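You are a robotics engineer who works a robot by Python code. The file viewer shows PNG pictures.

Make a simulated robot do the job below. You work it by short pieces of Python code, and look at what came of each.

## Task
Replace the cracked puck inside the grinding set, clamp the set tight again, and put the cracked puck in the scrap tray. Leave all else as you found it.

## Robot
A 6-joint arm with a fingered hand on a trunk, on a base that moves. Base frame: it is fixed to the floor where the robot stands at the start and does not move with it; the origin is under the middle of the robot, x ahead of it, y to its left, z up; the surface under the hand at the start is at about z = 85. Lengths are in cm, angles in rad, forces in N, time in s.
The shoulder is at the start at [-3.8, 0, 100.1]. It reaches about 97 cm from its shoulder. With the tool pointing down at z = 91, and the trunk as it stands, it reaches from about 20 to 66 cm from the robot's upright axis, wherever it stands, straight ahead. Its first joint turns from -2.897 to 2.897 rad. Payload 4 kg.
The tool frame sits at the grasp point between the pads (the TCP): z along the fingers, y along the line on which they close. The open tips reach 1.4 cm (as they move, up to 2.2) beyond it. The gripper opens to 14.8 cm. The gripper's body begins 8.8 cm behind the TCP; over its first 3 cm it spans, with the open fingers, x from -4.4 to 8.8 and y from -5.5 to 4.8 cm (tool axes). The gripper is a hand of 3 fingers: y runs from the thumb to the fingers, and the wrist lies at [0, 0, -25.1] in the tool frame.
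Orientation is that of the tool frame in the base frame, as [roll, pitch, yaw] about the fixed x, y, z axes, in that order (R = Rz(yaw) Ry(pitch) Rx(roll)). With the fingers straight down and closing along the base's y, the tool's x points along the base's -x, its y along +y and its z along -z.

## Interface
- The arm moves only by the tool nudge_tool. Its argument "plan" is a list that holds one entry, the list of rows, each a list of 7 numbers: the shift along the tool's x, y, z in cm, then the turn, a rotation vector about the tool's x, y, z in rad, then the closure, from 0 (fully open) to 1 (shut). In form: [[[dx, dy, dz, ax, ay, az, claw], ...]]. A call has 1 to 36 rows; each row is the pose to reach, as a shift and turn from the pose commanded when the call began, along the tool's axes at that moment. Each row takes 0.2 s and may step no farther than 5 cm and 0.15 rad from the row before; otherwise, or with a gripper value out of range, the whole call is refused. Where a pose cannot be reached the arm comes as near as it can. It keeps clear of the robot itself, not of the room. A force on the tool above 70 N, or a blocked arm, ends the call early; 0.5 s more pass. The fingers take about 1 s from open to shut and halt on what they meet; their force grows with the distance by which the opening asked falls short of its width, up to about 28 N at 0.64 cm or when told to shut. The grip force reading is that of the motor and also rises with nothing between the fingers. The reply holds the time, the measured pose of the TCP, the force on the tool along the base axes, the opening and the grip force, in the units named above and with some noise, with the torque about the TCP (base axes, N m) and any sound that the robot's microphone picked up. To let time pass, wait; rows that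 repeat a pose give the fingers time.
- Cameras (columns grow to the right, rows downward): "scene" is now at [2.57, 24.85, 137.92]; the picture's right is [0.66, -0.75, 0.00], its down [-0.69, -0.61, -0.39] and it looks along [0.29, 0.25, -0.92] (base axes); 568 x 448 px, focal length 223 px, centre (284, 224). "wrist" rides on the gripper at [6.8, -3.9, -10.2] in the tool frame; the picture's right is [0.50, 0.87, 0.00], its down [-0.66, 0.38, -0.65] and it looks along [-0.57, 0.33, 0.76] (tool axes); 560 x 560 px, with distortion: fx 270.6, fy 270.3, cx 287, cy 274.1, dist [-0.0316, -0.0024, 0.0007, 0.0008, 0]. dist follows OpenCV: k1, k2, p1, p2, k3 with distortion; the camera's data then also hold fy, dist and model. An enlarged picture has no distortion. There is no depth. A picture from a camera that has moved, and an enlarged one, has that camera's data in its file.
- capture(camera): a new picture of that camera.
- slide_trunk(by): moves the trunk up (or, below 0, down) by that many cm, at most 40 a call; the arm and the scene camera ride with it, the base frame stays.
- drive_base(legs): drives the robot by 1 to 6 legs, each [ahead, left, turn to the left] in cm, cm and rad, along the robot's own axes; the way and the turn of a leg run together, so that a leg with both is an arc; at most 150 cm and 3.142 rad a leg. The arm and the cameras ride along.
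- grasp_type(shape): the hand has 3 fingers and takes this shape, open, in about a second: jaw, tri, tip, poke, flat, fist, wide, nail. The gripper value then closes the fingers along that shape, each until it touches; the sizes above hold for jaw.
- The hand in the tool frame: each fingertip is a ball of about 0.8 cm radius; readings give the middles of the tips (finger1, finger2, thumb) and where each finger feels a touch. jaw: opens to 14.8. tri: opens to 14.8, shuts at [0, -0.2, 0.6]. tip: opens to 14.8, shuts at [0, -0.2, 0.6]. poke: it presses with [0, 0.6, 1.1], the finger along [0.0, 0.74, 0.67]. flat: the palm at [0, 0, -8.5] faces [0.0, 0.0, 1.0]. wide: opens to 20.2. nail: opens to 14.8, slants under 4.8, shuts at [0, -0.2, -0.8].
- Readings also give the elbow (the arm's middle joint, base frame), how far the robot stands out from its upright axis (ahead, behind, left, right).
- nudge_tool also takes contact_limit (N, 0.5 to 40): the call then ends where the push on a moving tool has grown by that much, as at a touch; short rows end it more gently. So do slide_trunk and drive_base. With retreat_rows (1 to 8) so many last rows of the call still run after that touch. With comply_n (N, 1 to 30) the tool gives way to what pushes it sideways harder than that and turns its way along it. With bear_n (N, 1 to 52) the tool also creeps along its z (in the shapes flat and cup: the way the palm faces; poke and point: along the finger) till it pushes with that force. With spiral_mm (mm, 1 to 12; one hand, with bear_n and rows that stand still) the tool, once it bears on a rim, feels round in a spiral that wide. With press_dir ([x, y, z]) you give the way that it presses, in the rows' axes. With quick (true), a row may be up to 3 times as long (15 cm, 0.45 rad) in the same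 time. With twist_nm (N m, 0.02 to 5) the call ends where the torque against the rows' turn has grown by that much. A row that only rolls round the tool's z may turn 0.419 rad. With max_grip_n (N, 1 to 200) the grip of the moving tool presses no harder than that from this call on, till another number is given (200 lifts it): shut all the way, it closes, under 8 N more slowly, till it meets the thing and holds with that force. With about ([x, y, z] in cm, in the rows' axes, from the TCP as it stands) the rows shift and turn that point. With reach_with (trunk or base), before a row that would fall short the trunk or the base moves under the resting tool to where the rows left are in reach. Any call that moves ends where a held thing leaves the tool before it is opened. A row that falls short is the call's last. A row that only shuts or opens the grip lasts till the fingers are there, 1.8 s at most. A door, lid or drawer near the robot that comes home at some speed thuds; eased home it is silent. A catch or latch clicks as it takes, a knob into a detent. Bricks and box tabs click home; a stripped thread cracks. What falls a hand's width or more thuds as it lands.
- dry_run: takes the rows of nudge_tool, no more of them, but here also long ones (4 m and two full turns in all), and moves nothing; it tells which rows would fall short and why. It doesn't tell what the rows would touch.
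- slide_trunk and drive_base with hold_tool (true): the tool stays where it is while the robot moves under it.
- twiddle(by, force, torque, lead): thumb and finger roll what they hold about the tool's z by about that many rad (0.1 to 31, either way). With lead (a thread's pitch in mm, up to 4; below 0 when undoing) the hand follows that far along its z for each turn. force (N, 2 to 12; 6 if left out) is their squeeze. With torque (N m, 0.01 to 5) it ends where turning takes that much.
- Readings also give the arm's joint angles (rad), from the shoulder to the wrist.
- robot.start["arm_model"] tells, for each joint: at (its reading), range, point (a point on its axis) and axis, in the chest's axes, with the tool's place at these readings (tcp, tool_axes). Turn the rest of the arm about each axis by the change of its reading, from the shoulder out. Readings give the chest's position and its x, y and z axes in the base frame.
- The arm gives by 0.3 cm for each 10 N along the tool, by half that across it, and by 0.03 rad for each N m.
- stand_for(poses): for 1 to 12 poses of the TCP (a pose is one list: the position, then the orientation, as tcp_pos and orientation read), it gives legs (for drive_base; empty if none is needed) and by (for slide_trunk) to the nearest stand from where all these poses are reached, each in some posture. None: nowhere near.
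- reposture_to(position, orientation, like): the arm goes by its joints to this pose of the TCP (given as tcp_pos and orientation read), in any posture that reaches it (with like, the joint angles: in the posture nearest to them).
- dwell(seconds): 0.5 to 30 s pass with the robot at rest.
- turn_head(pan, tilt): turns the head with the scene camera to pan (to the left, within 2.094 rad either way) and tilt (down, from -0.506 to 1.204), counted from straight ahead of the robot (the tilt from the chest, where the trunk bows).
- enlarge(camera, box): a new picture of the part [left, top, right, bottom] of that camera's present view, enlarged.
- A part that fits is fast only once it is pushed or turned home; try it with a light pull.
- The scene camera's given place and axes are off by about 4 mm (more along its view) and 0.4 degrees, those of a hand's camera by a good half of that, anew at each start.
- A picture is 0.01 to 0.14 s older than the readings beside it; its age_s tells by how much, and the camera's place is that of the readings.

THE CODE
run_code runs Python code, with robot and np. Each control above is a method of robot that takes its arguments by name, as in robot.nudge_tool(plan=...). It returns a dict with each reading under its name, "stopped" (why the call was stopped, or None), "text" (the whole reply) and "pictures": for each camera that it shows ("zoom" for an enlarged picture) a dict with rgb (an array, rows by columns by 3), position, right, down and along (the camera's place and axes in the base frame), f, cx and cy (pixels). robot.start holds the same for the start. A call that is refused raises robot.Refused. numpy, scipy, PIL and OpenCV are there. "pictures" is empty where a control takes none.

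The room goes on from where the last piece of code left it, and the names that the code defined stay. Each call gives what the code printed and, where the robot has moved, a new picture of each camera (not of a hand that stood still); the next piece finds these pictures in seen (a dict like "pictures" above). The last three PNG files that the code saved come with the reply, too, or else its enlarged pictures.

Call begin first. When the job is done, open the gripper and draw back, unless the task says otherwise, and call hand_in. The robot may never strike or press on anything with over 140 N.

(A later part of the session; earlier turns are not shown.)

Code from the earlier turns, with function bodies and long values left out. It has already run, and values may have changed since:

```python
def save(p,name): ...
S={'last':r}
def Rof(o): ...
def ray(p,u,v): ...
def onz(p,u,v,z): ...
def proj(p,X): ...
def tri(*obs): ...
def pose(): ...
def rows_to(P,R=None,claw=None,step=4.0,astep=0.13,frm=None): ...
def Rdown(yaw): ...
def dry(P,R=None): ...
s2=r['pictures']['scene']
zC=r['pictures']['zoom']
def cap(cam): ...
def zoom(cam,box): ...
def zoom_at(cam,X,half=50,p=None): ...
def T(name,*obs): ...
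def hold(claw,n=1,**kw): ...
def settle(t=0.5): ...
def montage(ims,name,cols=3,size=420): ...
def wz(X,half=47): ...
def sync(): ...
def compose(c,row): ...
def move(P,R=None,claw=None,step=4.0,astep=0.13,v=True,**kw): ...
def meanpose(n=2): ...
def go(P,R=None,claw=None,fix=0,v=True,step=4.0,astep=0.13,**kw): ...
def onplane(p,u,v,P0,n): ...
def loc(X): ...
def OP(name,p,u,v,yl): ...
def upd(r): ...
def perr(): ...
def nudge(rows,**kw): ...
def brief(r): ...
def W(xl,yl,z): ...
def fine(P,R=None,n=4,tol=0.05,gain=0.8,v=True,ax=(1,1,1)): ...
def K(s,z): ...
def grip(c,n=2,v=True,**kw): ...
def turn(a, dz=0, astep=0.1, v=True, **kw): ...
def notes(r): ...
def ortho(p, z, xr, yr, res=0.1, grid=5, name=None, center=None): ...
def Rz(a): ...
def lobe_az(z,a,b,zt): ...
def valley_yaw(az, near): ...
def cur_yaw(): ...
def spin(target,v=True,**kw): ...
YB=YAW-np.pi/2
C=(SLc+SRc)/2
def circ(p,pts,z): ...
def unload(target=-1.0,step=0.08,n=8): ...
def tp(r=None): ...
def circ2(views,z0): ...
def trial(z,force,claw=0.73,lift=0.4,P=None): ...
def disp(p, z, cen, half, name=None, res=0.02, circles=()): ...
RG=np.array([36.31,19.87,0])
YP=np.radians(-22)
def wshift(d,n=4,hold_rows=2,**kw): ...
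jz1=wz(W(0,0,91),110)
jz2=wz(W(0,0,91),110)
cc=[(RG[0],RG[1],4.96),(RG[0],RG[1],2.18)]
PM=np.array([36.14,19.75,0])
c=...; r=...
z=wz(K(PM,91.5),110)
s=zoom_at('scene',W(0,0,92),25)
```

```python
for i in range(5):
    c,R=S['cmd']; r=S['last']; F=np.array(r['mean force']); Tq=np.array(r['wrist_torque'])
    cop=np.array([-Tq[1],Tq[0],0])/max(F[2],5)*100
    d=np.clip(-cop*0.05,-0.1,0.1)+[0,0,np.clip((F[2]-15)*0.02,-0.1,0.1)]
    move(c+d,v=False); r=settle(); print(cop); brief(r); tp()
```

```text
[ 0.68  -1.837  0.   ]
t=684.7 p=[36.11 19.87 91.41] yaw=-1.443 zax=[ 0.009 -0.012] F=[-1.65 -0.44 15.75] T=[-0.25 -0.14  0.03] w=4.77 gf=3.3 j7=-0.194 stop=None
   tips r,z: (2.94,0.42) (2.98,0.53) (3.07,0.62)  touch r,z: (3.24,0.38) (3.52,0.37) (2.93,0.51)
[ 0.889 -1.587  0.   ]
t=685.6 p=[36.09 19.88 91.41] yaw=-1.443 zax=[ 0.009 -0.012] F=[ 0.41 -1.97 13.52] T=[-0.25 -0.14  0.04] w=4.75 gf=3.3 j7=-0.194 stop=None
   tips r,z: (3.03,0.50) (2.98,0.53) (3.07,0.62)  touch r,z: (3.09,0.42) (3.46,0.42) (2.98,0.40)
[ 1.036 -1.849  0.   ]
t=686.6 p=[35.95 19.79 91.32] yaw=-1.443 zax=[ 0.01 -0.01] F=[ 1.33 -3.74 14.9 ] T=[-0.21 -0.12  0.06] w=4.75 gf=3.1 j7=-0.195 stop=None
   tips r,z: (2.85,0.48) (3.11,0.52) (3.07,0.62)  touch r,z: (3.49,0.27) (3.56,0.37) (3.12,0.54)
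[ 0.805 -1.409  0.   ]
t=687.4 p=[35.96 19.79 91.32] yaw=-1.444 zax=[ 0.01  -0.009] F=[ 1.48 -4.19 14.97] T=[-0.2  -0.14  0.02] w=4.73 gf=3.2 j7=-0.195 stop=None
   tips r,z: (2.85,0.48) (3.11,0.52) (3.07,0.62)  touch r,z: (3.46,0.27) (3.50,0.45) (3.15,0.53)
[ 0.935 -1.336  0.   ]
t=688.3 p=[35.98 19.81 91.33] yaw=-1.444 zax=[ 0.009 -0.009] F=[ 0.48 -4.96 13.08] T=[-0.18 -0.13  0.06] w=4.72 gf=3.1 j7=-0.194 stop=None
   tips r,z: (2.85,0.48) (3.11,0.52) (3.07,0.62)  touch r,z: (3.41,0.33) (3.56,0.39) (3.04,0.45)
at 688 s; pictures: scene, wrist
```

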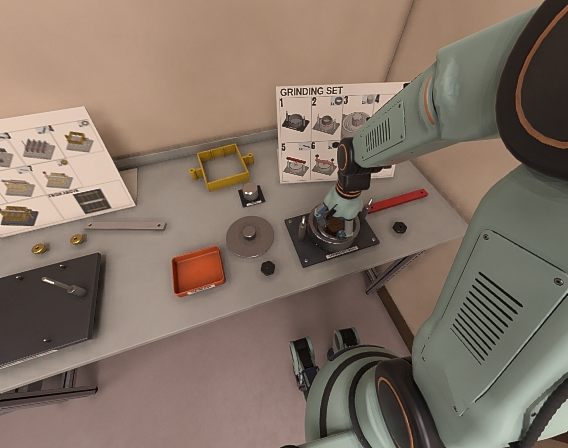

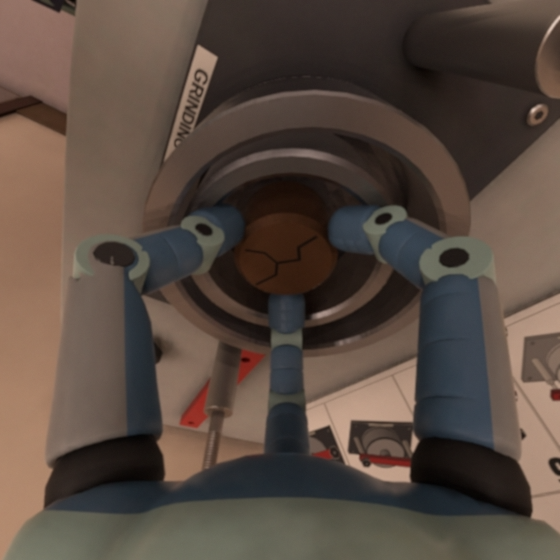

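```python
c,R=S['cmd']; move(c+[0,-0.1,0],v=False)
r=grip(0.73,5,max_grip_n=11,v=False); r=settle(); brief(r); tp()
c,R=S['cmd']
for dz in [0.25,0.5,0.75,1.0,1.3,1.7]:
    r=move(c+[0,0,dz],step=0.1,v=False); st=r['stopped']; r=settle(); brief(r); tp()
    if st or r['grip_width']<4.4: break
z=wz(K(PM,92),110); s=zoom_at('scene',W(0,0,92),25); montage([z,s],'a.png',2,560)
```

```text
t=690.3 p=[36.01 19.91 91.2 ] yaw=-1.446 zax=[ 0.007 -0.005] F=[ 0.73 -3.78 11.8 ] T=[-0.09 -0.09 -0.02] w=4.76 gf=11.2 j7=-0.199 stop=None
   tips r,z: (2.88,0.44) (3.11,0.52) (3.07,0.62)  touch r,z: (2.92,0.25) (2.99,0.40) (2.71,0.46)
t=691.6 p=[35.96 19.94 91.22] yaw=-1.445 zax=[ 0.004 -0.002] F=[ 3.16 -5.51  4.35] T=[-0.02  0.    0.07] w=4.77 gf=10.4 j7=-0.201 stop=None
   tips r,z: (2.88,0.44) (3.11,0.52) (3.01,0.45)  touch r,z: (2.79,0.37) (2.61,0.46) (2.82,0.51)
t=693.0 p=[35.8  19.92 91.35] yaw=-1.447 zax=[ 0.004 -0.003] F=[ 3.2  -2.43  0.06] T=[0.03 0.   0.  ] w=4.76 gf=10.6 j7=-0.202 stop=None
   tips r,z: (2.94,0.54) (3.04,0.53) (3.01,0.45)  touch r,z: (2.76,0.40) (2.59,0.54) (2.82,0.41)
t=694.2 p=[35.85 19.93 91.38] yaw=-1.447 zax=[ 0.004 -0.003] F=[ 1.12 -2.73 -2.61] T=[ 0.06 -0.02 -0.02] w=4.78 gf=11.1 j7=-0.202 stop=None
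   tips r,z: (2.83,0.53) (3.04,0.53) (3.11,0.58)  touch r,z: (2.89,0.45) (2.45,0.47) (2.69,0.47)
t=695.6 p=[35.92 20.11 91.61] yaw=-1.447 zax=[ 0.002 -0.003] F=[ 0.92 -0.56 -5.41] T=[-0.01 -0.01  0.06] w=4.75 gf=11.4 j7=-0.199 stop=None
   tips r,z: (3.03,0.54) (2.91,0.51) (3.11,0.58)  touch r,z: (2.52,0.49) (2.44,0.41) (2.69,0.59)
t=696.9 p=[35.73 19.87 91.9 ] yaw=-1.447 zax=[ 0.004 -0.003] F=[ 0.78  0.4  -5.91] T=[ 0.   -0.02  0.  ] w=4.66 gf=11.6 j7=-0.201 stop=None
   tips r,z: (3.03,0.54) (2.91,0.51) (3.11,0.58)  touch r,z: (2.43,0.57) (2.39,0.49) (2.62,0.57)
t=698.8 p=[35.92 20.12 92.24] yaw=-1.447 zax=[ 0.004 -0.003] F=[-0.15 -0.22 -6.2 ] T=[ 0.02 -0.01  0.03] w=4.66 gf=11.1 j7=-0.199 stop=None
   tips r,z: (3.03,0.54) (2.91,0.51) (3.11,0.58)  touch r,z: (2.33,0.58) (2.41,0.47) (2.62,0.64)
at 699 s; pictures: scene, wrist, a.png
```

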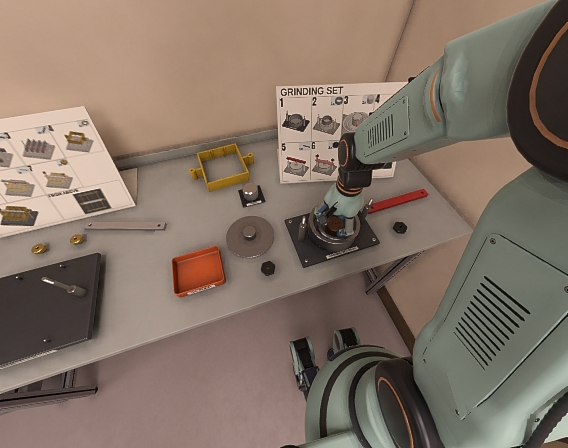

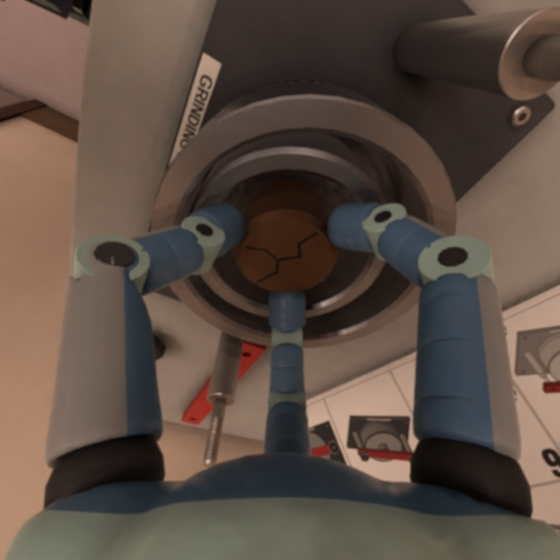

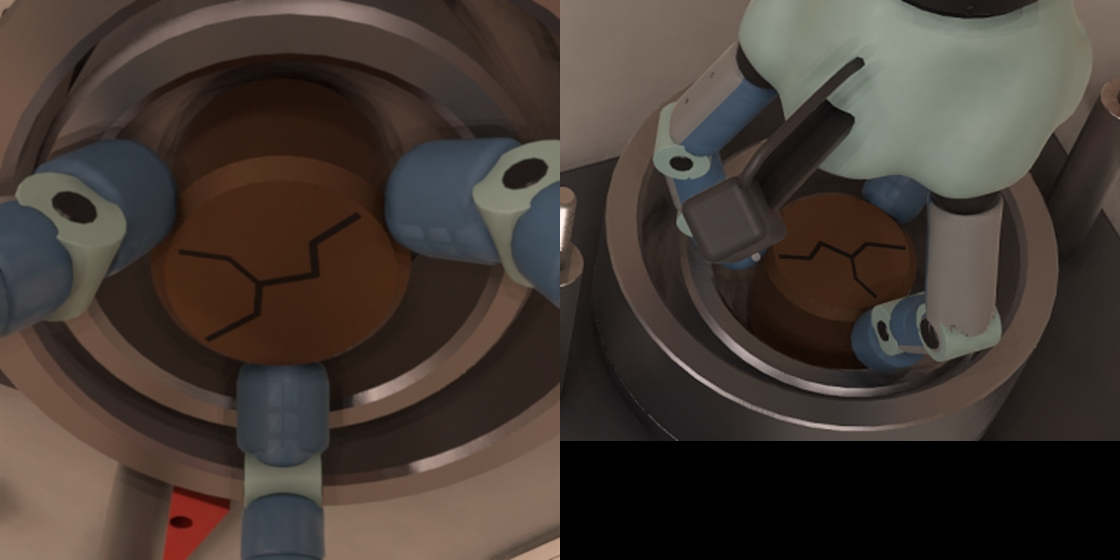

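```python
a=zoom('wrist',[220,180,360,320]); r=settle(6.0); brief(r); tp(); b=zoom('wrist',[220,180,360,320])
for zz in (87.0,87.5,88):
    print([loc(onz(zC,*q,zz))[:2] for q in [(195,143),(455,147),(90,338),(378,347)]])
c,R=S['cmd']
r=go(K(c,97.3),step=0.5); tp()
d=zoom('wrist',[220,180,360,320]); montage([a,b,d],'a.png',3,560)
```

```text
t=704.8 p=[35.92 20.12 92.24] yaw=-1.447 zax=[ 0.004 -0.003] F=[ 0.1  -0.07 -5.88] T=[ 0.    0.06 -0.02] w=4.68 gf=11.0 j7=-0.199 stop=None
   tips r,z: (3.03,0.54) (2.95,0.52) (3.11,0.58)  touch r,z: (2.31,0.43) (2.46,0.46) (2.59,0.60)
[array([ 5.616, 48.97 ]), array([ 5.739, 35.464]), array([-5.427, 49.073]), array([-5.506, 35.619])]
[array([ 5.272, 48.563]), array([ 5.394, 35.185]), array([-5.666, 48.665]), array([-5.744, 35.338])]
[array([ 4.928, 48.156]), array([ 5.049, 34.906]), array([-5.905, 48.257]), array([-5.983, 35.058])]
t=707.8 p=[35.83 20.07 97.36] yaw=-1.447 zax=[ 0.004 -0.003] F=[-0.24 -0.39 -6.01] T=[-0.01 -0.01  0.01] w=4.68 gf=10.5 j7=-0.201 stop=None
   tips r,z: (3.03,0.54) (2.95,0.52) (3.11,0.58)  touch r,z: (2.38,0.49) (2.40,0.61) (2.64,0.65)
at 708 s; pictures: scene, wrist, a.png
```

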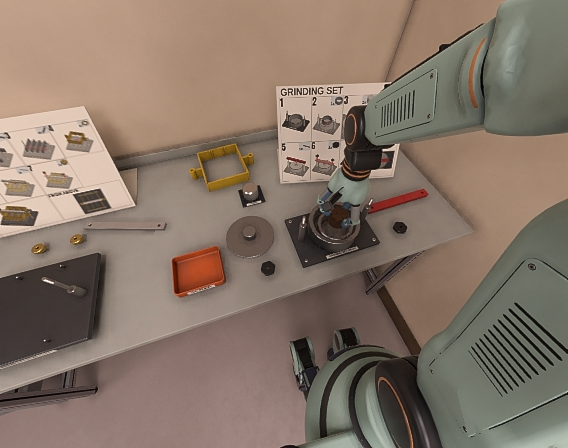

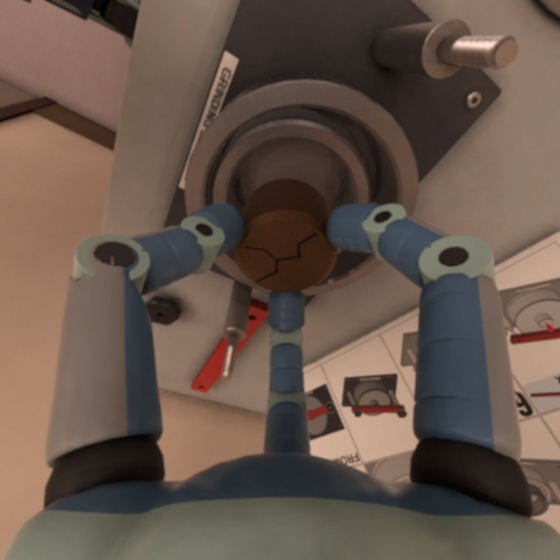

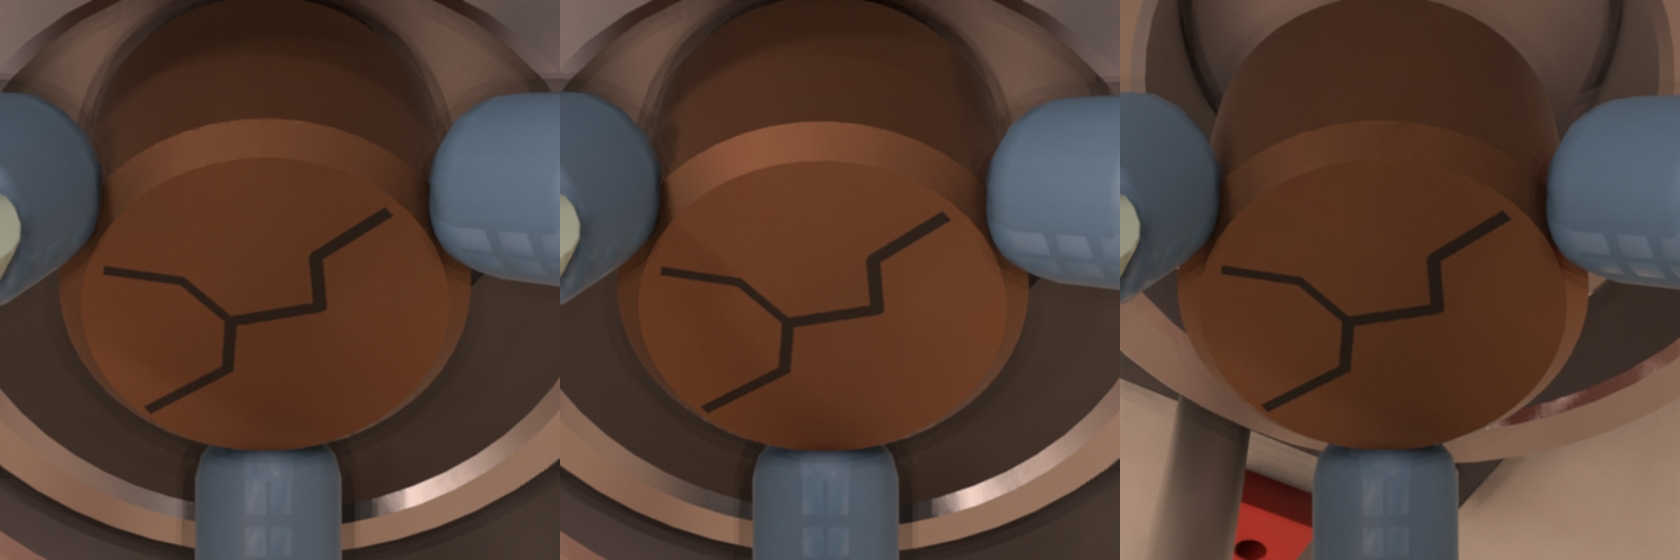

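```python
TR=W(-0.3,41.6,0)
for P in [W(9.5,0,97.3),W(9.5,17,97.0),W(7,28,95),K(TR,94.3)]:
    r=go(P,step=0.9); tp()
    if r['stopped'] or r['mean force'][2]>-4: break
z=wz(K(TR,87),200); s=zoom_at('scene',K(TR,88),40); montage([z,s],'a.png',2,560); trz=z
```

```text
t=711.1 p=[46.34 21.08 97.24] yaw=-1.447 zax=[ 0.004 -0.003] F=[ 0.01 -0.36 -6.3 ] T=[0.04 0.02 0.01] w=4.68 gf=11.2 j7=-0.155 stop=None
   tips r,z: (3.03,0.54) (2.95,0.52) (3.11,0.58)  touch r,z: (2.36,0.52) (2.38,0.69) (2.60,0.53)
   NOTE: stopped in row 9: the held thing left the tool; the commanded pose is now the measured one
t=713.2 p=[45.4  27.78 97.6 ] yaw=-1.447 zax=[ 0.004 -0.003] F=[ 0.4  0.2 -0.2] T=[-0.01  0.    0.02] w=3.88 gf=0.1 j7=0.003 stop=stopped in row 9: the held thing left the tool; the commanded pose is now the measured one
   tips r,z: (2.74,0.64) (2.74,0.65) (2.78,0.61)
at 713 s; pictures: scene, wrist, a.png
```

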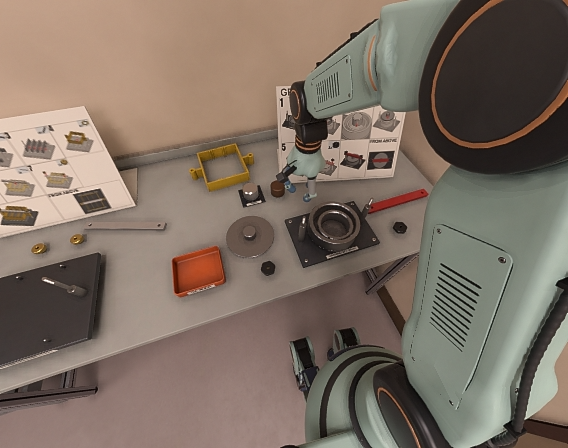

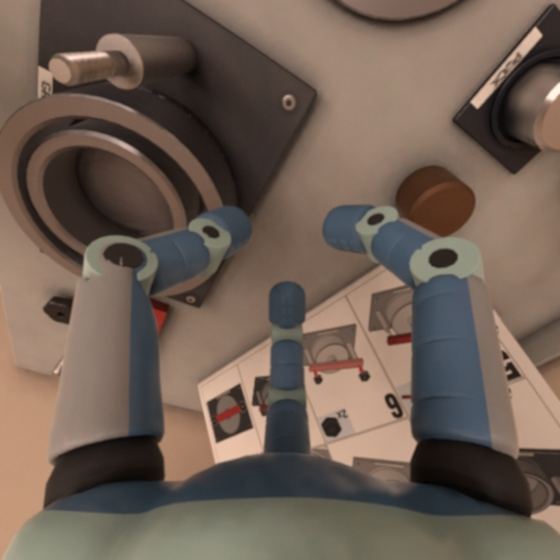

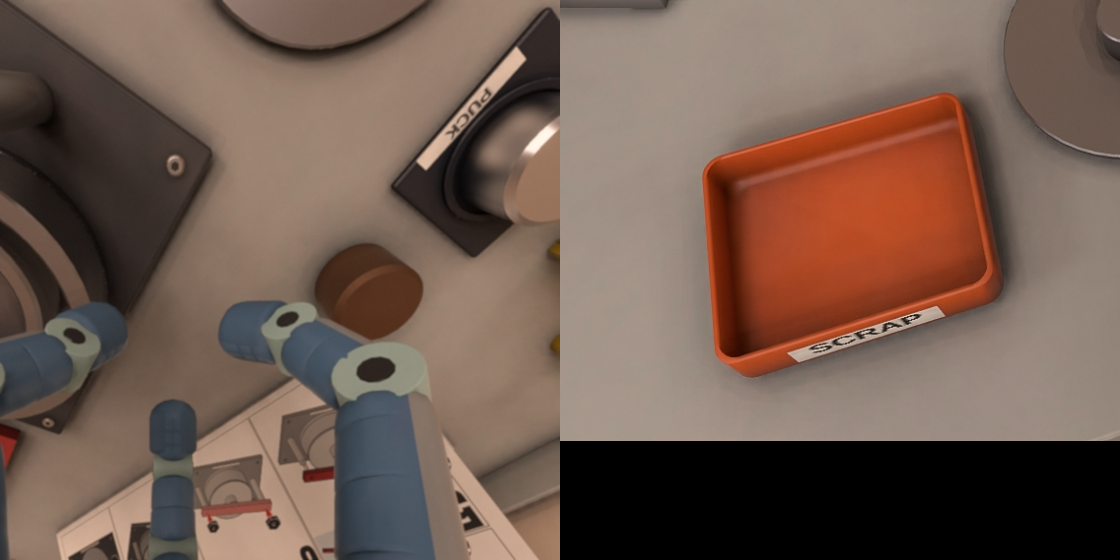

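```python
wd=cap('wrist'); print(onz(wd,443,208,89.1), loc(onz(wd,443,208,89.1)))
print('sheet corner',onz(wd,383,264,85.2))
sd=cap('scene'); z=zoom('scene',[225,160,325,239]); save(z,'a.png')
S['cmd']=meanpose(1)
go([45.4,27.8,102],Rdown(YB),claw=0.5)
go([51,33,101],Rdown(YB))
w=cap('wrist'); dz0=wz(np.array([56,33,87]),120); save(dz0,'b.png')
```

```text
[55.835 33.498 89.1  ] [20.433 11.15  89.1  ]
sheet corner [59.806 25.667 85.2  ]
t=715.2 p=[ 45.49  27.82 101.89] yaw=-1.447 zax=[ 0.004 -0.003] F=[-0.06 -0.51 -0.13] T=[ 0.    0.01 -0.02] w=7.38 gf=0.0 j7=0.005 stop=None
t=716.6 p=[ 50.93  33.09 100.91] yaw=-1.448 zax=[ 0.001 -0.002] F=[-0.26  0.19  0.26] T=[-0.01  0.01 -0.01] w=7.39 gf=0.0 j7=0.099 stop=None
at 717 s; pictures: scene, wrist, a.png, b.png
```

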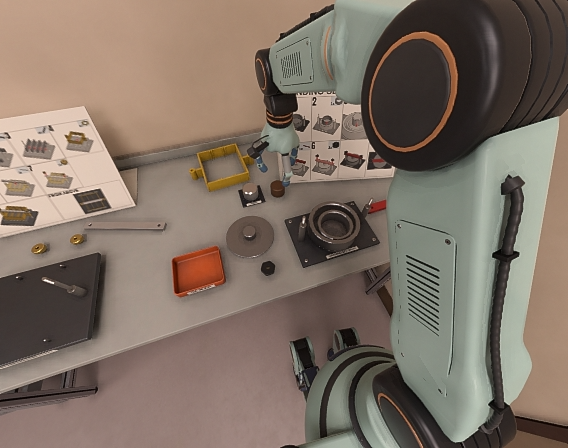

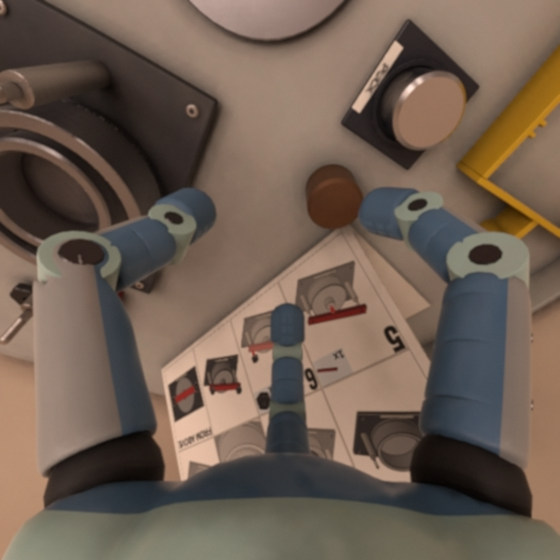

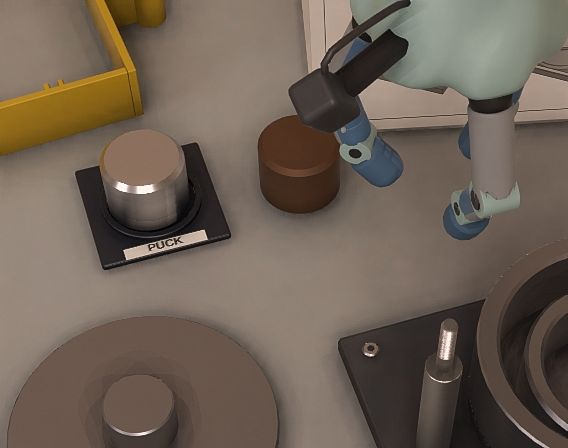

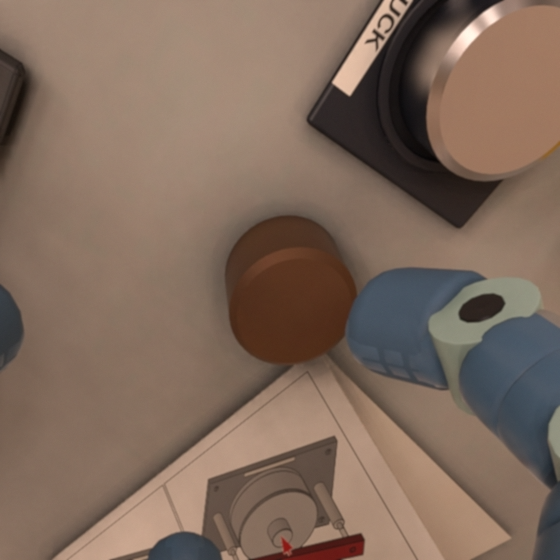

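```python
c_,r_,e_=circ(dz0,[(292,247),(292,364),(228,300),(357,300)],89.0); print(c_,r_,e_)
print('corner',onz(dz0,320,353,85.3)); T('sheet top left',(s2,292,95),(sd,277,86))
PD=np.array([c_[0]-0.2,c_[1],0])
go(K(PD,101),Rdown(-0.087),claw=0.55)
go(K(PD,93),step=2,contact_limit=4)
dz1=wz(K(PD,88),90); save(dz1,'a.png')
_=disp(dz1,89.3,PD,5,'b.png',circles=[(PD[0],PD[1],2.18)])
```

```text
[56.212 33.162] 2.5018421287001362 0.020147997306533324
corner [60.577 31.298 85.3  ]
sheet top left [ 74.396  30.177 112.506] [0.164 0.164]
t=719.6 p=[ 56.08  33.1  100.93] yaw=-0.087 zax=[-0.004 -0.002] F=[0.15 0.23 0.24] T=[ 0.    0.01 -0.01] w=6.72 gf=0.1 j7=-1.286 stop=None
t=723.8 p=[55.85 33.09 92.97] yaw=-0.087 zax=[-0.004 -0.002] F=[-0.04 -0.08  0.24] T=[-0.01 -0.01 -0.02] w=6.73 gf=0.0 j7=-1.285 stop=None
at 724 s; pictures: scene, wrist, a.png, b.png
```

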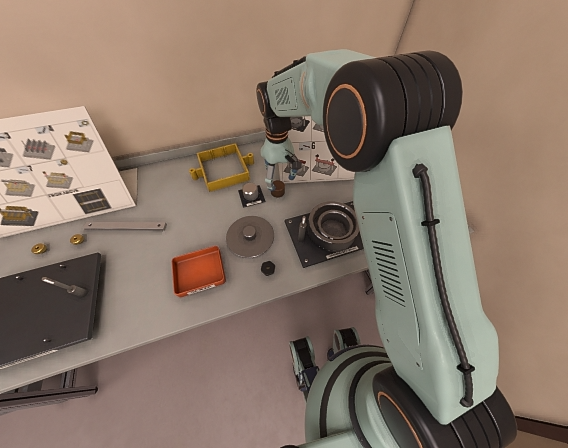

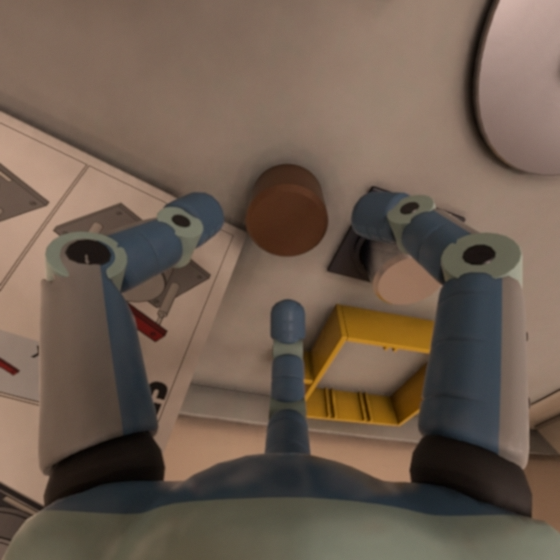

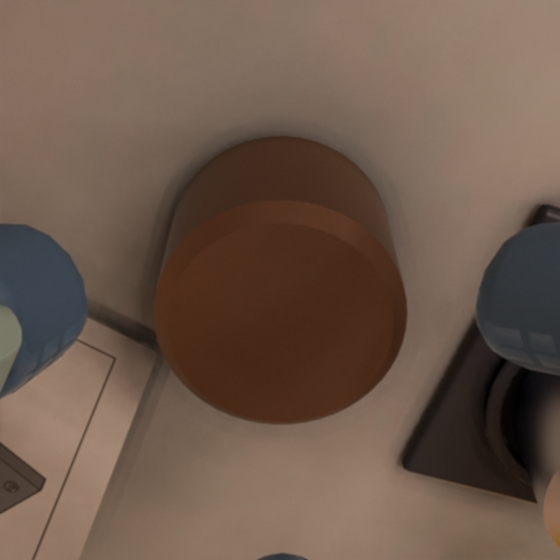

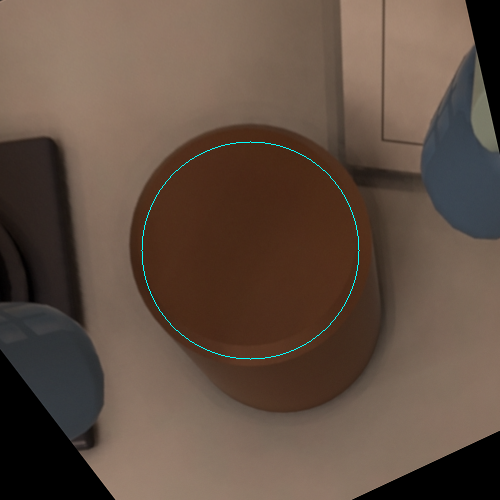

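```python
PD=PD+[0.12,0.03,0]
go(K(PD,88.0),claw=0.58,step=1.0,contact_limit=4); fine(K(PD,87.9),Rdown(-0.087),n=3)
grip(0.65,2,v=False); grip(1.0,4,max_grip_n=25,v=False); r=settle(); brief(r); tp()
c,R=S['cmd']
r=go(c+[0,0,1.0],step=0.3); tp()
if r['mean force'][2]<-4:
    r=go(c+[-2,0,5.5],step=0.8); tp()
z=wz(pose()[0],90); save(z,'a.png')
```

```text
t=726.7 p=[56.17 33.1  87.94] yaw=-0.087 zax=[-0.004 -0.002] F=[-0.17 -0.1  -0.29] T=[-0.02 -0.04 -0.01] w=6.31 gf=0.1 j7=-1.283 stop=None
t=727.7 p=[56.09 33.24 87.89] yaw=-0.089 zax=[-0.005 -0.   ] F=[-0.3  1.5 -0.2] T=[0. 0. 0.] w=6.31 gf=0.0 j7=-1.281 stop=None
t=731.0 p=[56.19 33.21 87.86] yaw=-0.089 zax=[-0.005 -0.   ] F=[ 0.15 -0.92 -0.53] T=[-0.01 -0.02  0.  ] w=4.38 gf=24.9 j7=-1.283 stop=None
   tips r,z: (2.83,0.56) (2.99,0.54) (2.86,0.51)  touch r,z: (2.44,0.49) (2.61,0.64) (2.39,0.47)
t=732.8 p=[56.11 33.18 88.83] yaw=-0.089 zax=[-0.005 -0.   ] F=[-0.09 -0.05 -6.1 ] T=[ 0.02 -0.01  0.02] w=4.38 gf=25.2 j7=-1.283 stop=None
   tips r,z: (2.88,0.53) (2.99,0.54) (2.78,0.50)  touch r,z: (2.44,0.49) (2.53,0.61) (2.37,0.42)
t=735.0 p=[54.21 33.21 93.44] yaw=-0.089 zax=[-0.005 -0.   ] F=[-0.18  0.43 -6.18] T=[-0.03  0.    0.  ] w=4.39 gf=24.9 j7=-1.274 stop=None
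   tips r,z: (2.88,0.53) (2.99,0.54) (2.78,0.50)  touch r,z: (2.44,0.50) (2.56,0.63) (2.37,0.47)
at 735 s; pictures: scene, wrist, a.png
```

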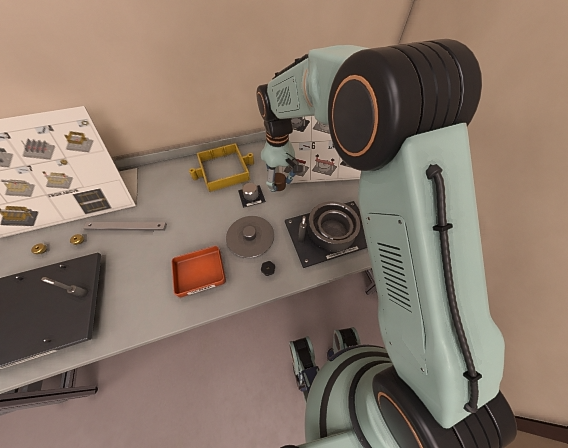

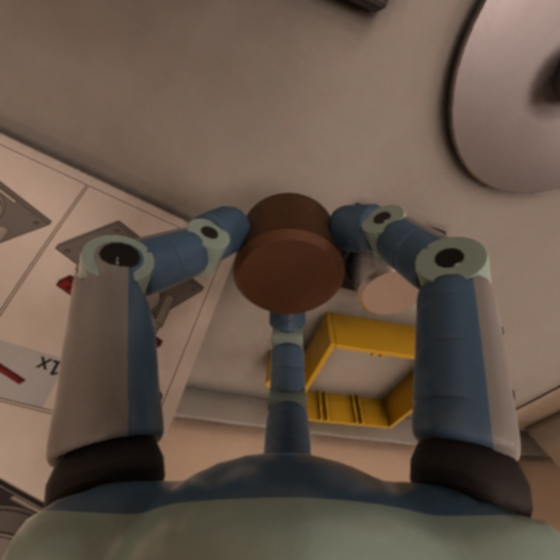

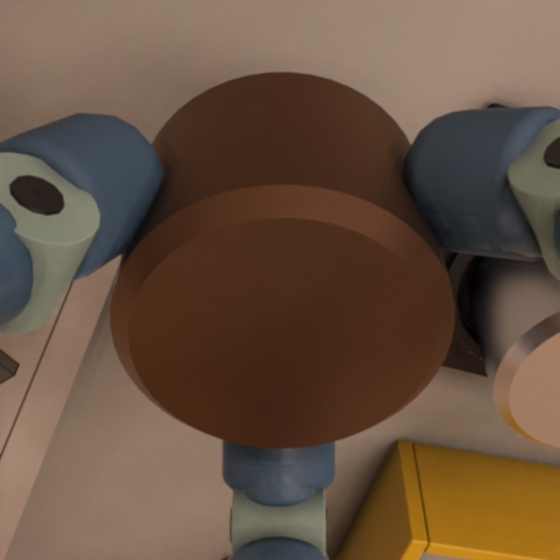

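```python
r=go(K(TR,93.3),step=1.5); tp()
w=cap('wrist'); _=ortho(w,87.5,(-10,10),(30,54),0.04,2,'a.png')
```

```text
t=740.7 p=[31.67 61.08 93.16] yaw=-0.087 zax=[-0.002  0.005] F=[ 0.04 -0.21 -6.15] T=[-0.03  0.   -0.01] w=4.4 gf=24.7 j7=-0.527 stop=None
   tips r,z: (2.88,0.53) (3.08,0.59) (2.78,0.50)  touch r,z: (2.48,0.46) (2.59,0.63) (2.31,0.55)
at 741 s; pictures: scene, wrist, a.png
```

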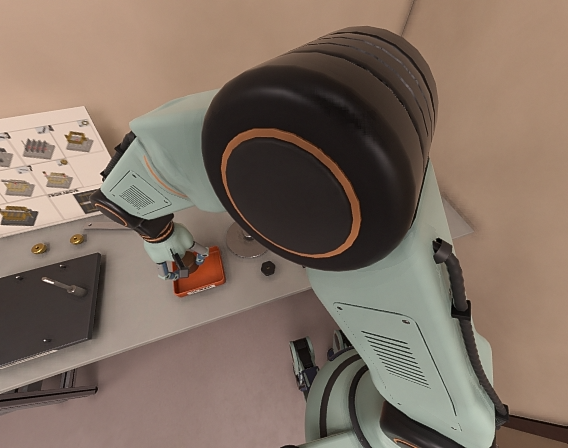

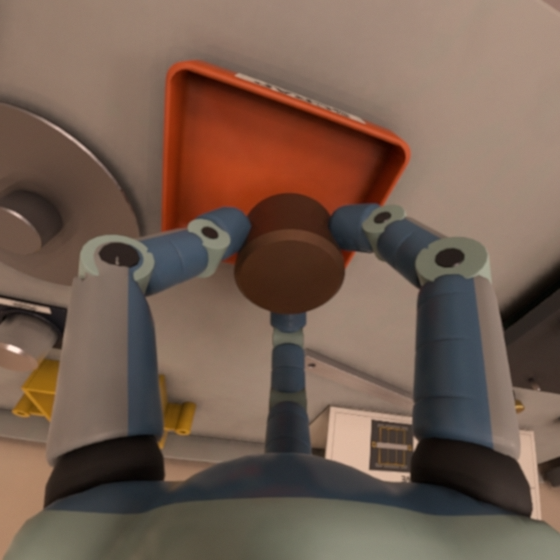

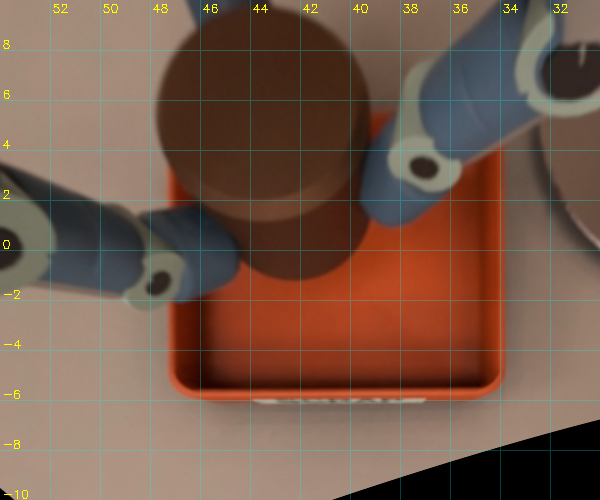

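```python
TR=W(-0.25,40.55,0)
go(K(TR,92),step=1.0); go(K(TR,89.3),step=0.8,contact_limit=4)
r=move(K(TR,87.3),step=0.12,contact_limit=4); unload(-1.5,0.08)
grip(0.67,3); grip(0.63,2)
c,R=S['cmd']; go(c+[0,0,7],step=1.0)
z=wz(K(TR,87),130); save(z,'a.png')
```

```text
t=742.0 p=[31.92 60.1  92.01] yaw=-0.087 zax=[-0.002  0.005] F=[ 0.06  0.   -5.98] T=[0.   0.03 0.01] w=4.4 gf=25.0 j7=-0.541 stop=None
t=744.1 p=[31.59 59.93 89.16] yaw=-0.087 zax=[-0.002  0.005] F=[ 0.1   0.02 -5.97] T=[-0.01 -0.03  0.02] w=4.37 gf=25.3 j7=-0.532 stop=None
   NOTE: stopped in row 10: the force on the tool changed by as much as was asked; the commanded pose now lies on the row's line, as far along as the tool got
t=746.7 p=[31.8  60.1  88.38] yaw=-0.087 zax=[-0.002  0.005] F=[-0.2  0.2 -5.9] T=[ 0.   -0.01  0.  ] w=4.37 gf=25.1 j7=-0.531 stop=stopped in row 10: the force on the tool changed by as much as was asked; the commanded pose now lies on the row's line, as far along as the tool got
t=749.2 p=[31.61 60.09 88.18] yaw=-0.087 zax=[-0.001  0.007] F=[ 0.14 -0.02 -0.58] T=[-0.03 -0.02  0.01] w=4.38 gf=25.0 j7=-0.527 stop=None
t=750.8 p=[31.6  60.08 88.22] yaw=-0.087 zax=[-0.003  0.007] F=[-0.13 -0.09 -0.71] T=[ 0.   -0.03  0.03] w=4.79 gf=0.0 j7=-0.529 stop=None
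   tips [[2.62, 1.8, 0.59], [-2.93, 1.68, 0.6], [0.0, -3.07, 0.6]]
t=751.8 p=[31.6  60.08 88.21] yaw=-0.087 zax=[-0.003  0.007] F=[-0.11  0.16  0.15] T=[-0.01  0.    0.  ] w=5.46 gf=0.2 j7=-0.529 stop=None
   tips [[2.98, 1.78, 0.55], [-3.19, 1.8, 0.66], [0.01, -3.5, 0.58]]
t=754.3 p=[31.89 59.9  95.15] yaw=-0.087 zax=[-0.003  0.007] F=[ 0.06  0.05 -0.09] T=[-0.02  0.01  0.02] w=5.49 gf=0.0 j7=-0.548 stop=None
at 754 s; pictures: scene, wrist, a.png
```

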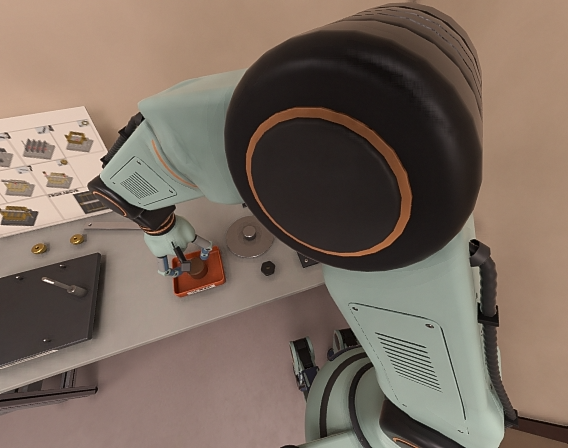

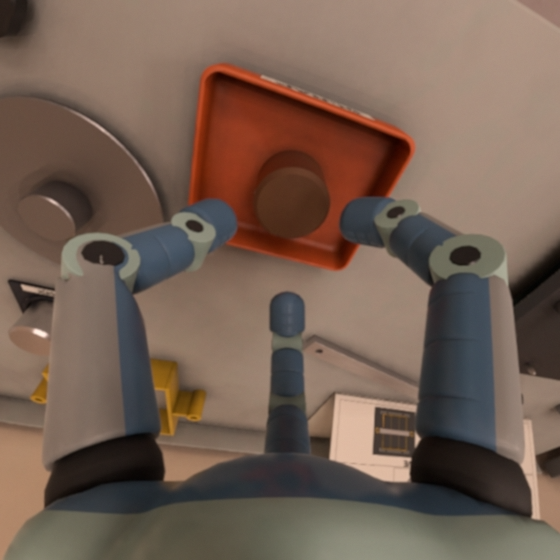

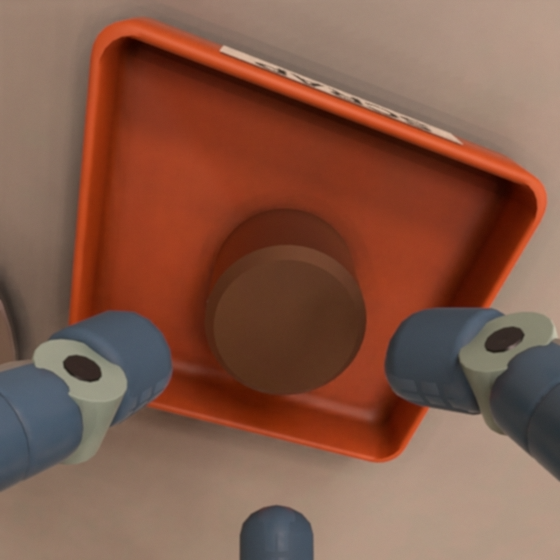

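```python
go(K(TR,104),claw=0.45)
go(W(0,0,104),Rdown(YB))
S['cmd']=meanpose(1)
go(W(0,0,100),Rdown(YB))
k1=wz(W(0,0,91),110)
go(W(0,0,100),Rdown(YB+2.6))
k2=wz(W(0,0,91),110)
cc=[(C[0],C[1],4.96),(C[0],C[1],6.33)]
montage([disp(k1,91.6,C,7,circles=cc),disp(k2,91.6,C,7,circles=cc)],'a.png',2,700)
```

```text
t=755.9 p=[ 31.71  60.19 103.81] yaw=-0.087 zax=[-0.003  0.006] F=[ 0.4   0.05 -0.17] T=[0.01 0.   0.03] w=8.11 gf=0.0 j7=-0.555 stop=None
t=759.1 p=[ 36.92  20.15 103.89] yaw=-1.447 zax=[ 0.003 -0.002] F=[-0.47 -0.12  0.21] T=[ 0.   -0.01  0.  ] w=8.11 gf=0.0 j7=-0.195 stop=None
t=760.7 p=[ 37.12  19.78 100.11] yaw=-1.445 zax=[ 0.001 -0.001] F=[ 0.14 -0.18 -0.1 ] T=[0.02 0.03 0.  ] w=8.12 gf=0.0 j7=-0.202 stop=None
t=765.5 p=[ 36.91  19.5  100.08] yaw=1.151 zax=[-0.006  0.   ] F=[-0.18  0.   -0.12] T=[ 0.01  0.02 -0.02] w=8.12 gf=0.0 j7=-2.812 stop=None
at 765 s; pictures: scene, wrist, a.png
```

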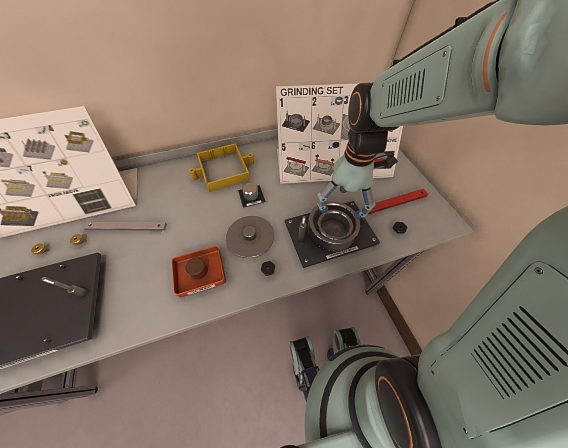

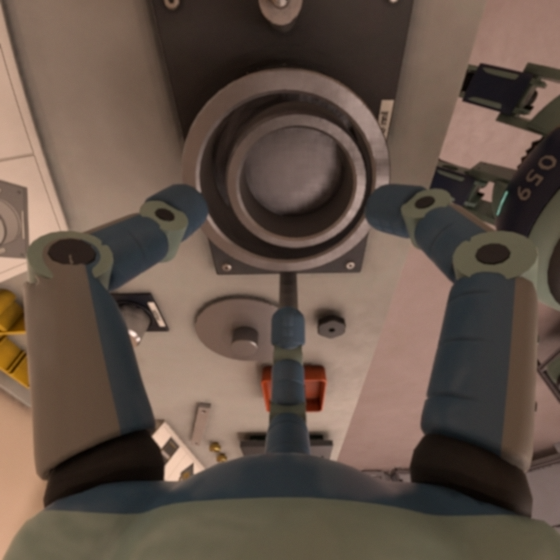

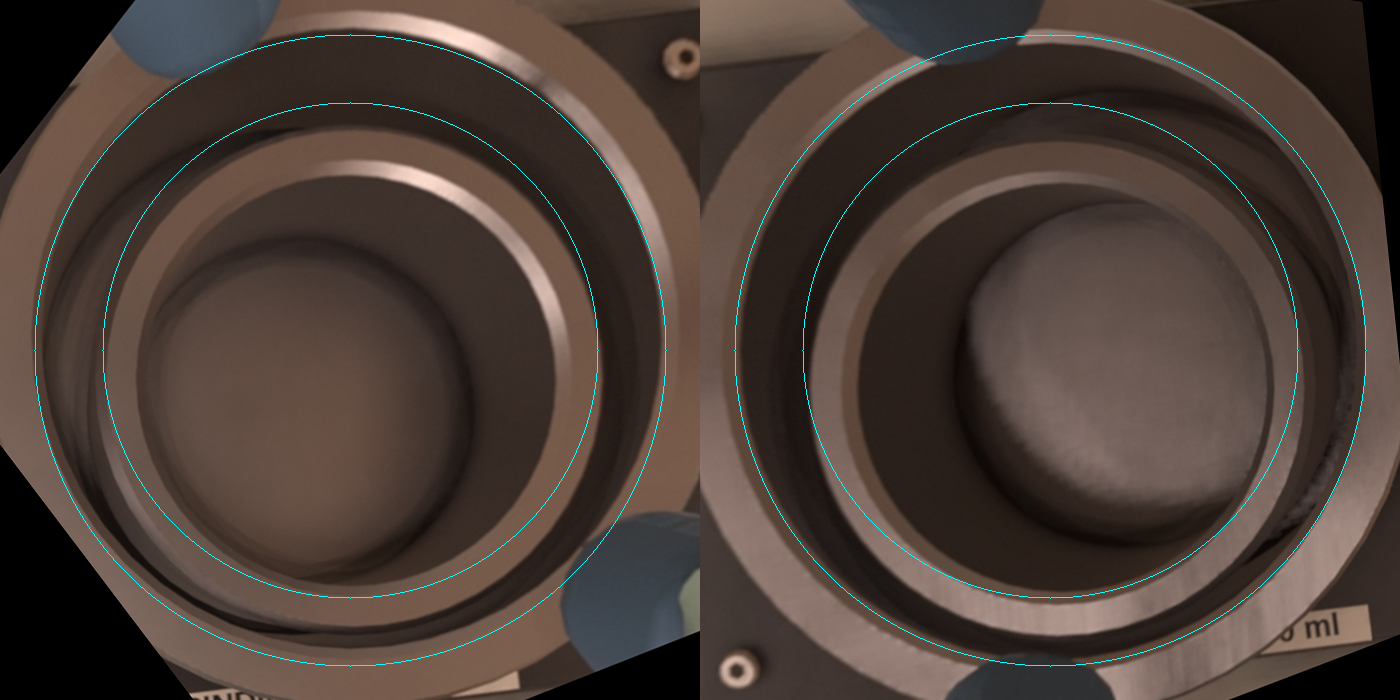

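```python
CB=np.array([36.95,19.87,0]); RG=np.array([36.2,19.83,0])
go(K(RG,98),Rdown(YB),claw=0.6); grip(0.66,3)
go(K(RG,93),step=1.0); fine(K(RG,92.6),Rdown(YB),n=3)
r=move(K(S['cmd'][0],91.3),step=0.1,contact_limit=2); r=settle(); brief(r); tp()
for i in range(5):
    p=pose()[0]; e=(CB+[0.05,0,0]-p)*[1,1,0]
    if np.linalg.norm(e)<0.08: break
    d=e*min(1,0.25/np.linalg.norm(e))
    r=wshift(d,n=3,bear_n=2); brief(r); tp()
c,R=S['cmd']; move(c+[0,0,2],step=0.5); sync()
go(W(0,0,100),Rdown(YB),claw=0.45)
k1=wz(W(0,0,91),110); _=disp(k1,91.6,C,7,'a.png',circles=cc)
```

```text
t=770.3 p=[36.24 19.65 98.19] yaw=-1.447 zax=[-0.001  0.003] F=[ 0.02 -0.13  0.03] T=[ 0.   -0.03  0.  ] w=5.94 gf=0.0 j7=-0.216 stop=None
t=771.2 p=[36.24 19.65 98.2 ] yaw=-1.447 zax=[-0.001  0.003] F=[0.01 0.07 0.24] T=[0.02 0.01 0.04] w=4.93 gf=0.0 j7=-0.216 stop=None
   tips [[2.85, 1.65, 0.65], [-2.79, 1.57, 0.61], [-0.04, -3.28, 0.57]]
t=773.1 p=[36.19 19.54 93.27] yaw=-1.447 zax=[-0.001  0.003] F=[-0.15  0.01  0.08] T=[-0.01  0.01 -0.02] w=4.91 gf=0.0 j7=-0.223 stop=None
t=774.8 p=[35.92 19.94 92.58] yaw=-1.447 zax=[-0.001  0.001] F=[0.1 1.8 0.5] T=[-0.02  0.    0.01] w=4.91 gf=0.0 j7=-0.211 stop=None
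   NOTE: stopped in row 11: the force on the tool changed by as much as was asked; the commanded pose now lies on the row's line, as far along as the tool got
t=777.5 p=[36.03 19.98 91.76] yaw=-1.447 zax=[-0.001  0.003] F=[-0.2 -0.8 -0.6] T=[ 0.   -0.03 -0.01] w=4.9 gf=0.0 j7=-0.211 stop=stopped in row 11: the force on the tool changed by as much as was asked; the commanded pose now lies on the row's line, as far along as the tool got
t=778.0 p=[36.03 19.97 91.78] yaw=-1.447 zax=[-0.001  0.003] F=[ 0.19 -0.82  0.5 ] T=[ 0.04 -0.01  0.01] w=4.86 gf=0.1 j7=-0.211 stop=None
   tips r,z: (3.31,0.52) (3.20,0.61) (3.28,0.57)  touch r,z: (4.23,0.71) - -
t=779.4 p=[36.22 19.89 91.72] yaw=-1.446 zax=[0.001 0.005] F=[-1.92 -1.06  2.34] T=[ 0.08 -0.06  0.08] w=4.92 gf=0.1 j7=-0.216 stop=None
   tips r,z: (3.31,0.52) (3.20,0.61) (3.28,0.57)  touch r,z: (4.25,0.77) (4.26,0.72) -
t=780.7 p=[36.54 19.79 91.92] yaw=-1.446 zax=[-0.001  0.003] F=[-3.08 -1.51  2.95] T=[ 0.02 -0.05  0.05] w=4.84 gf=0.0 j7=-0.215 stop=None
   tips r,z: (3.26,0.61) (3.20,0.61) (3.28,0.57)  touch r,z: (4.09,0.77) (4.05,0.80) -
t=782.0 p=[36.79 20.01 92.  ] yaw=-1.448 zax=[-0.001  0.004] F=[-2.97 -0.8   3.12] T=[ 0.02 -0.05 -0.02] w=4.96 gf=0.0 j7=-0.208 stop=None
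   tips r,z: (3.35,0.68) (3.20,0.61) (3.28,0.57)  touch r,z: (4.03,1.05) (4.03,0.87) -
t=783.5 p=[37.   19.83 91.99] yaw=-1.448 zax=[-0.001  0.004] F=[-3.29  0.15  2.31] T=[ 0.04 -0.03 -0.03] w=4.82 gf=0.1 j7=-0.211 stop=None
   tips r,z: (3.49,0.74) (3.20,0.61) (3.28,0.57)  touch r,z: (4.10,1.07) (4.00,1.13) -
t=784.9 p=[37.01 19.83 94.03] yaw=-1.448 zax=[-0.001  0.004] F=[ 0.   0.  -0.1] T=[-0.01 -0.01 -0.01] w=5.0 gf=0.1 j7=-0.211 stop=None
t=786.3 p=[36.7  20.03 99.96] yaw=-1.448 zax=[-0.004 -0.007] F=[ 0.29 -0.03 -0.25] T=[0.   0.   0.01] w=8.09 gf=0.1 j7=-0.19 stop=None
at 786 s; pictures: scene, wrist, a.png
```

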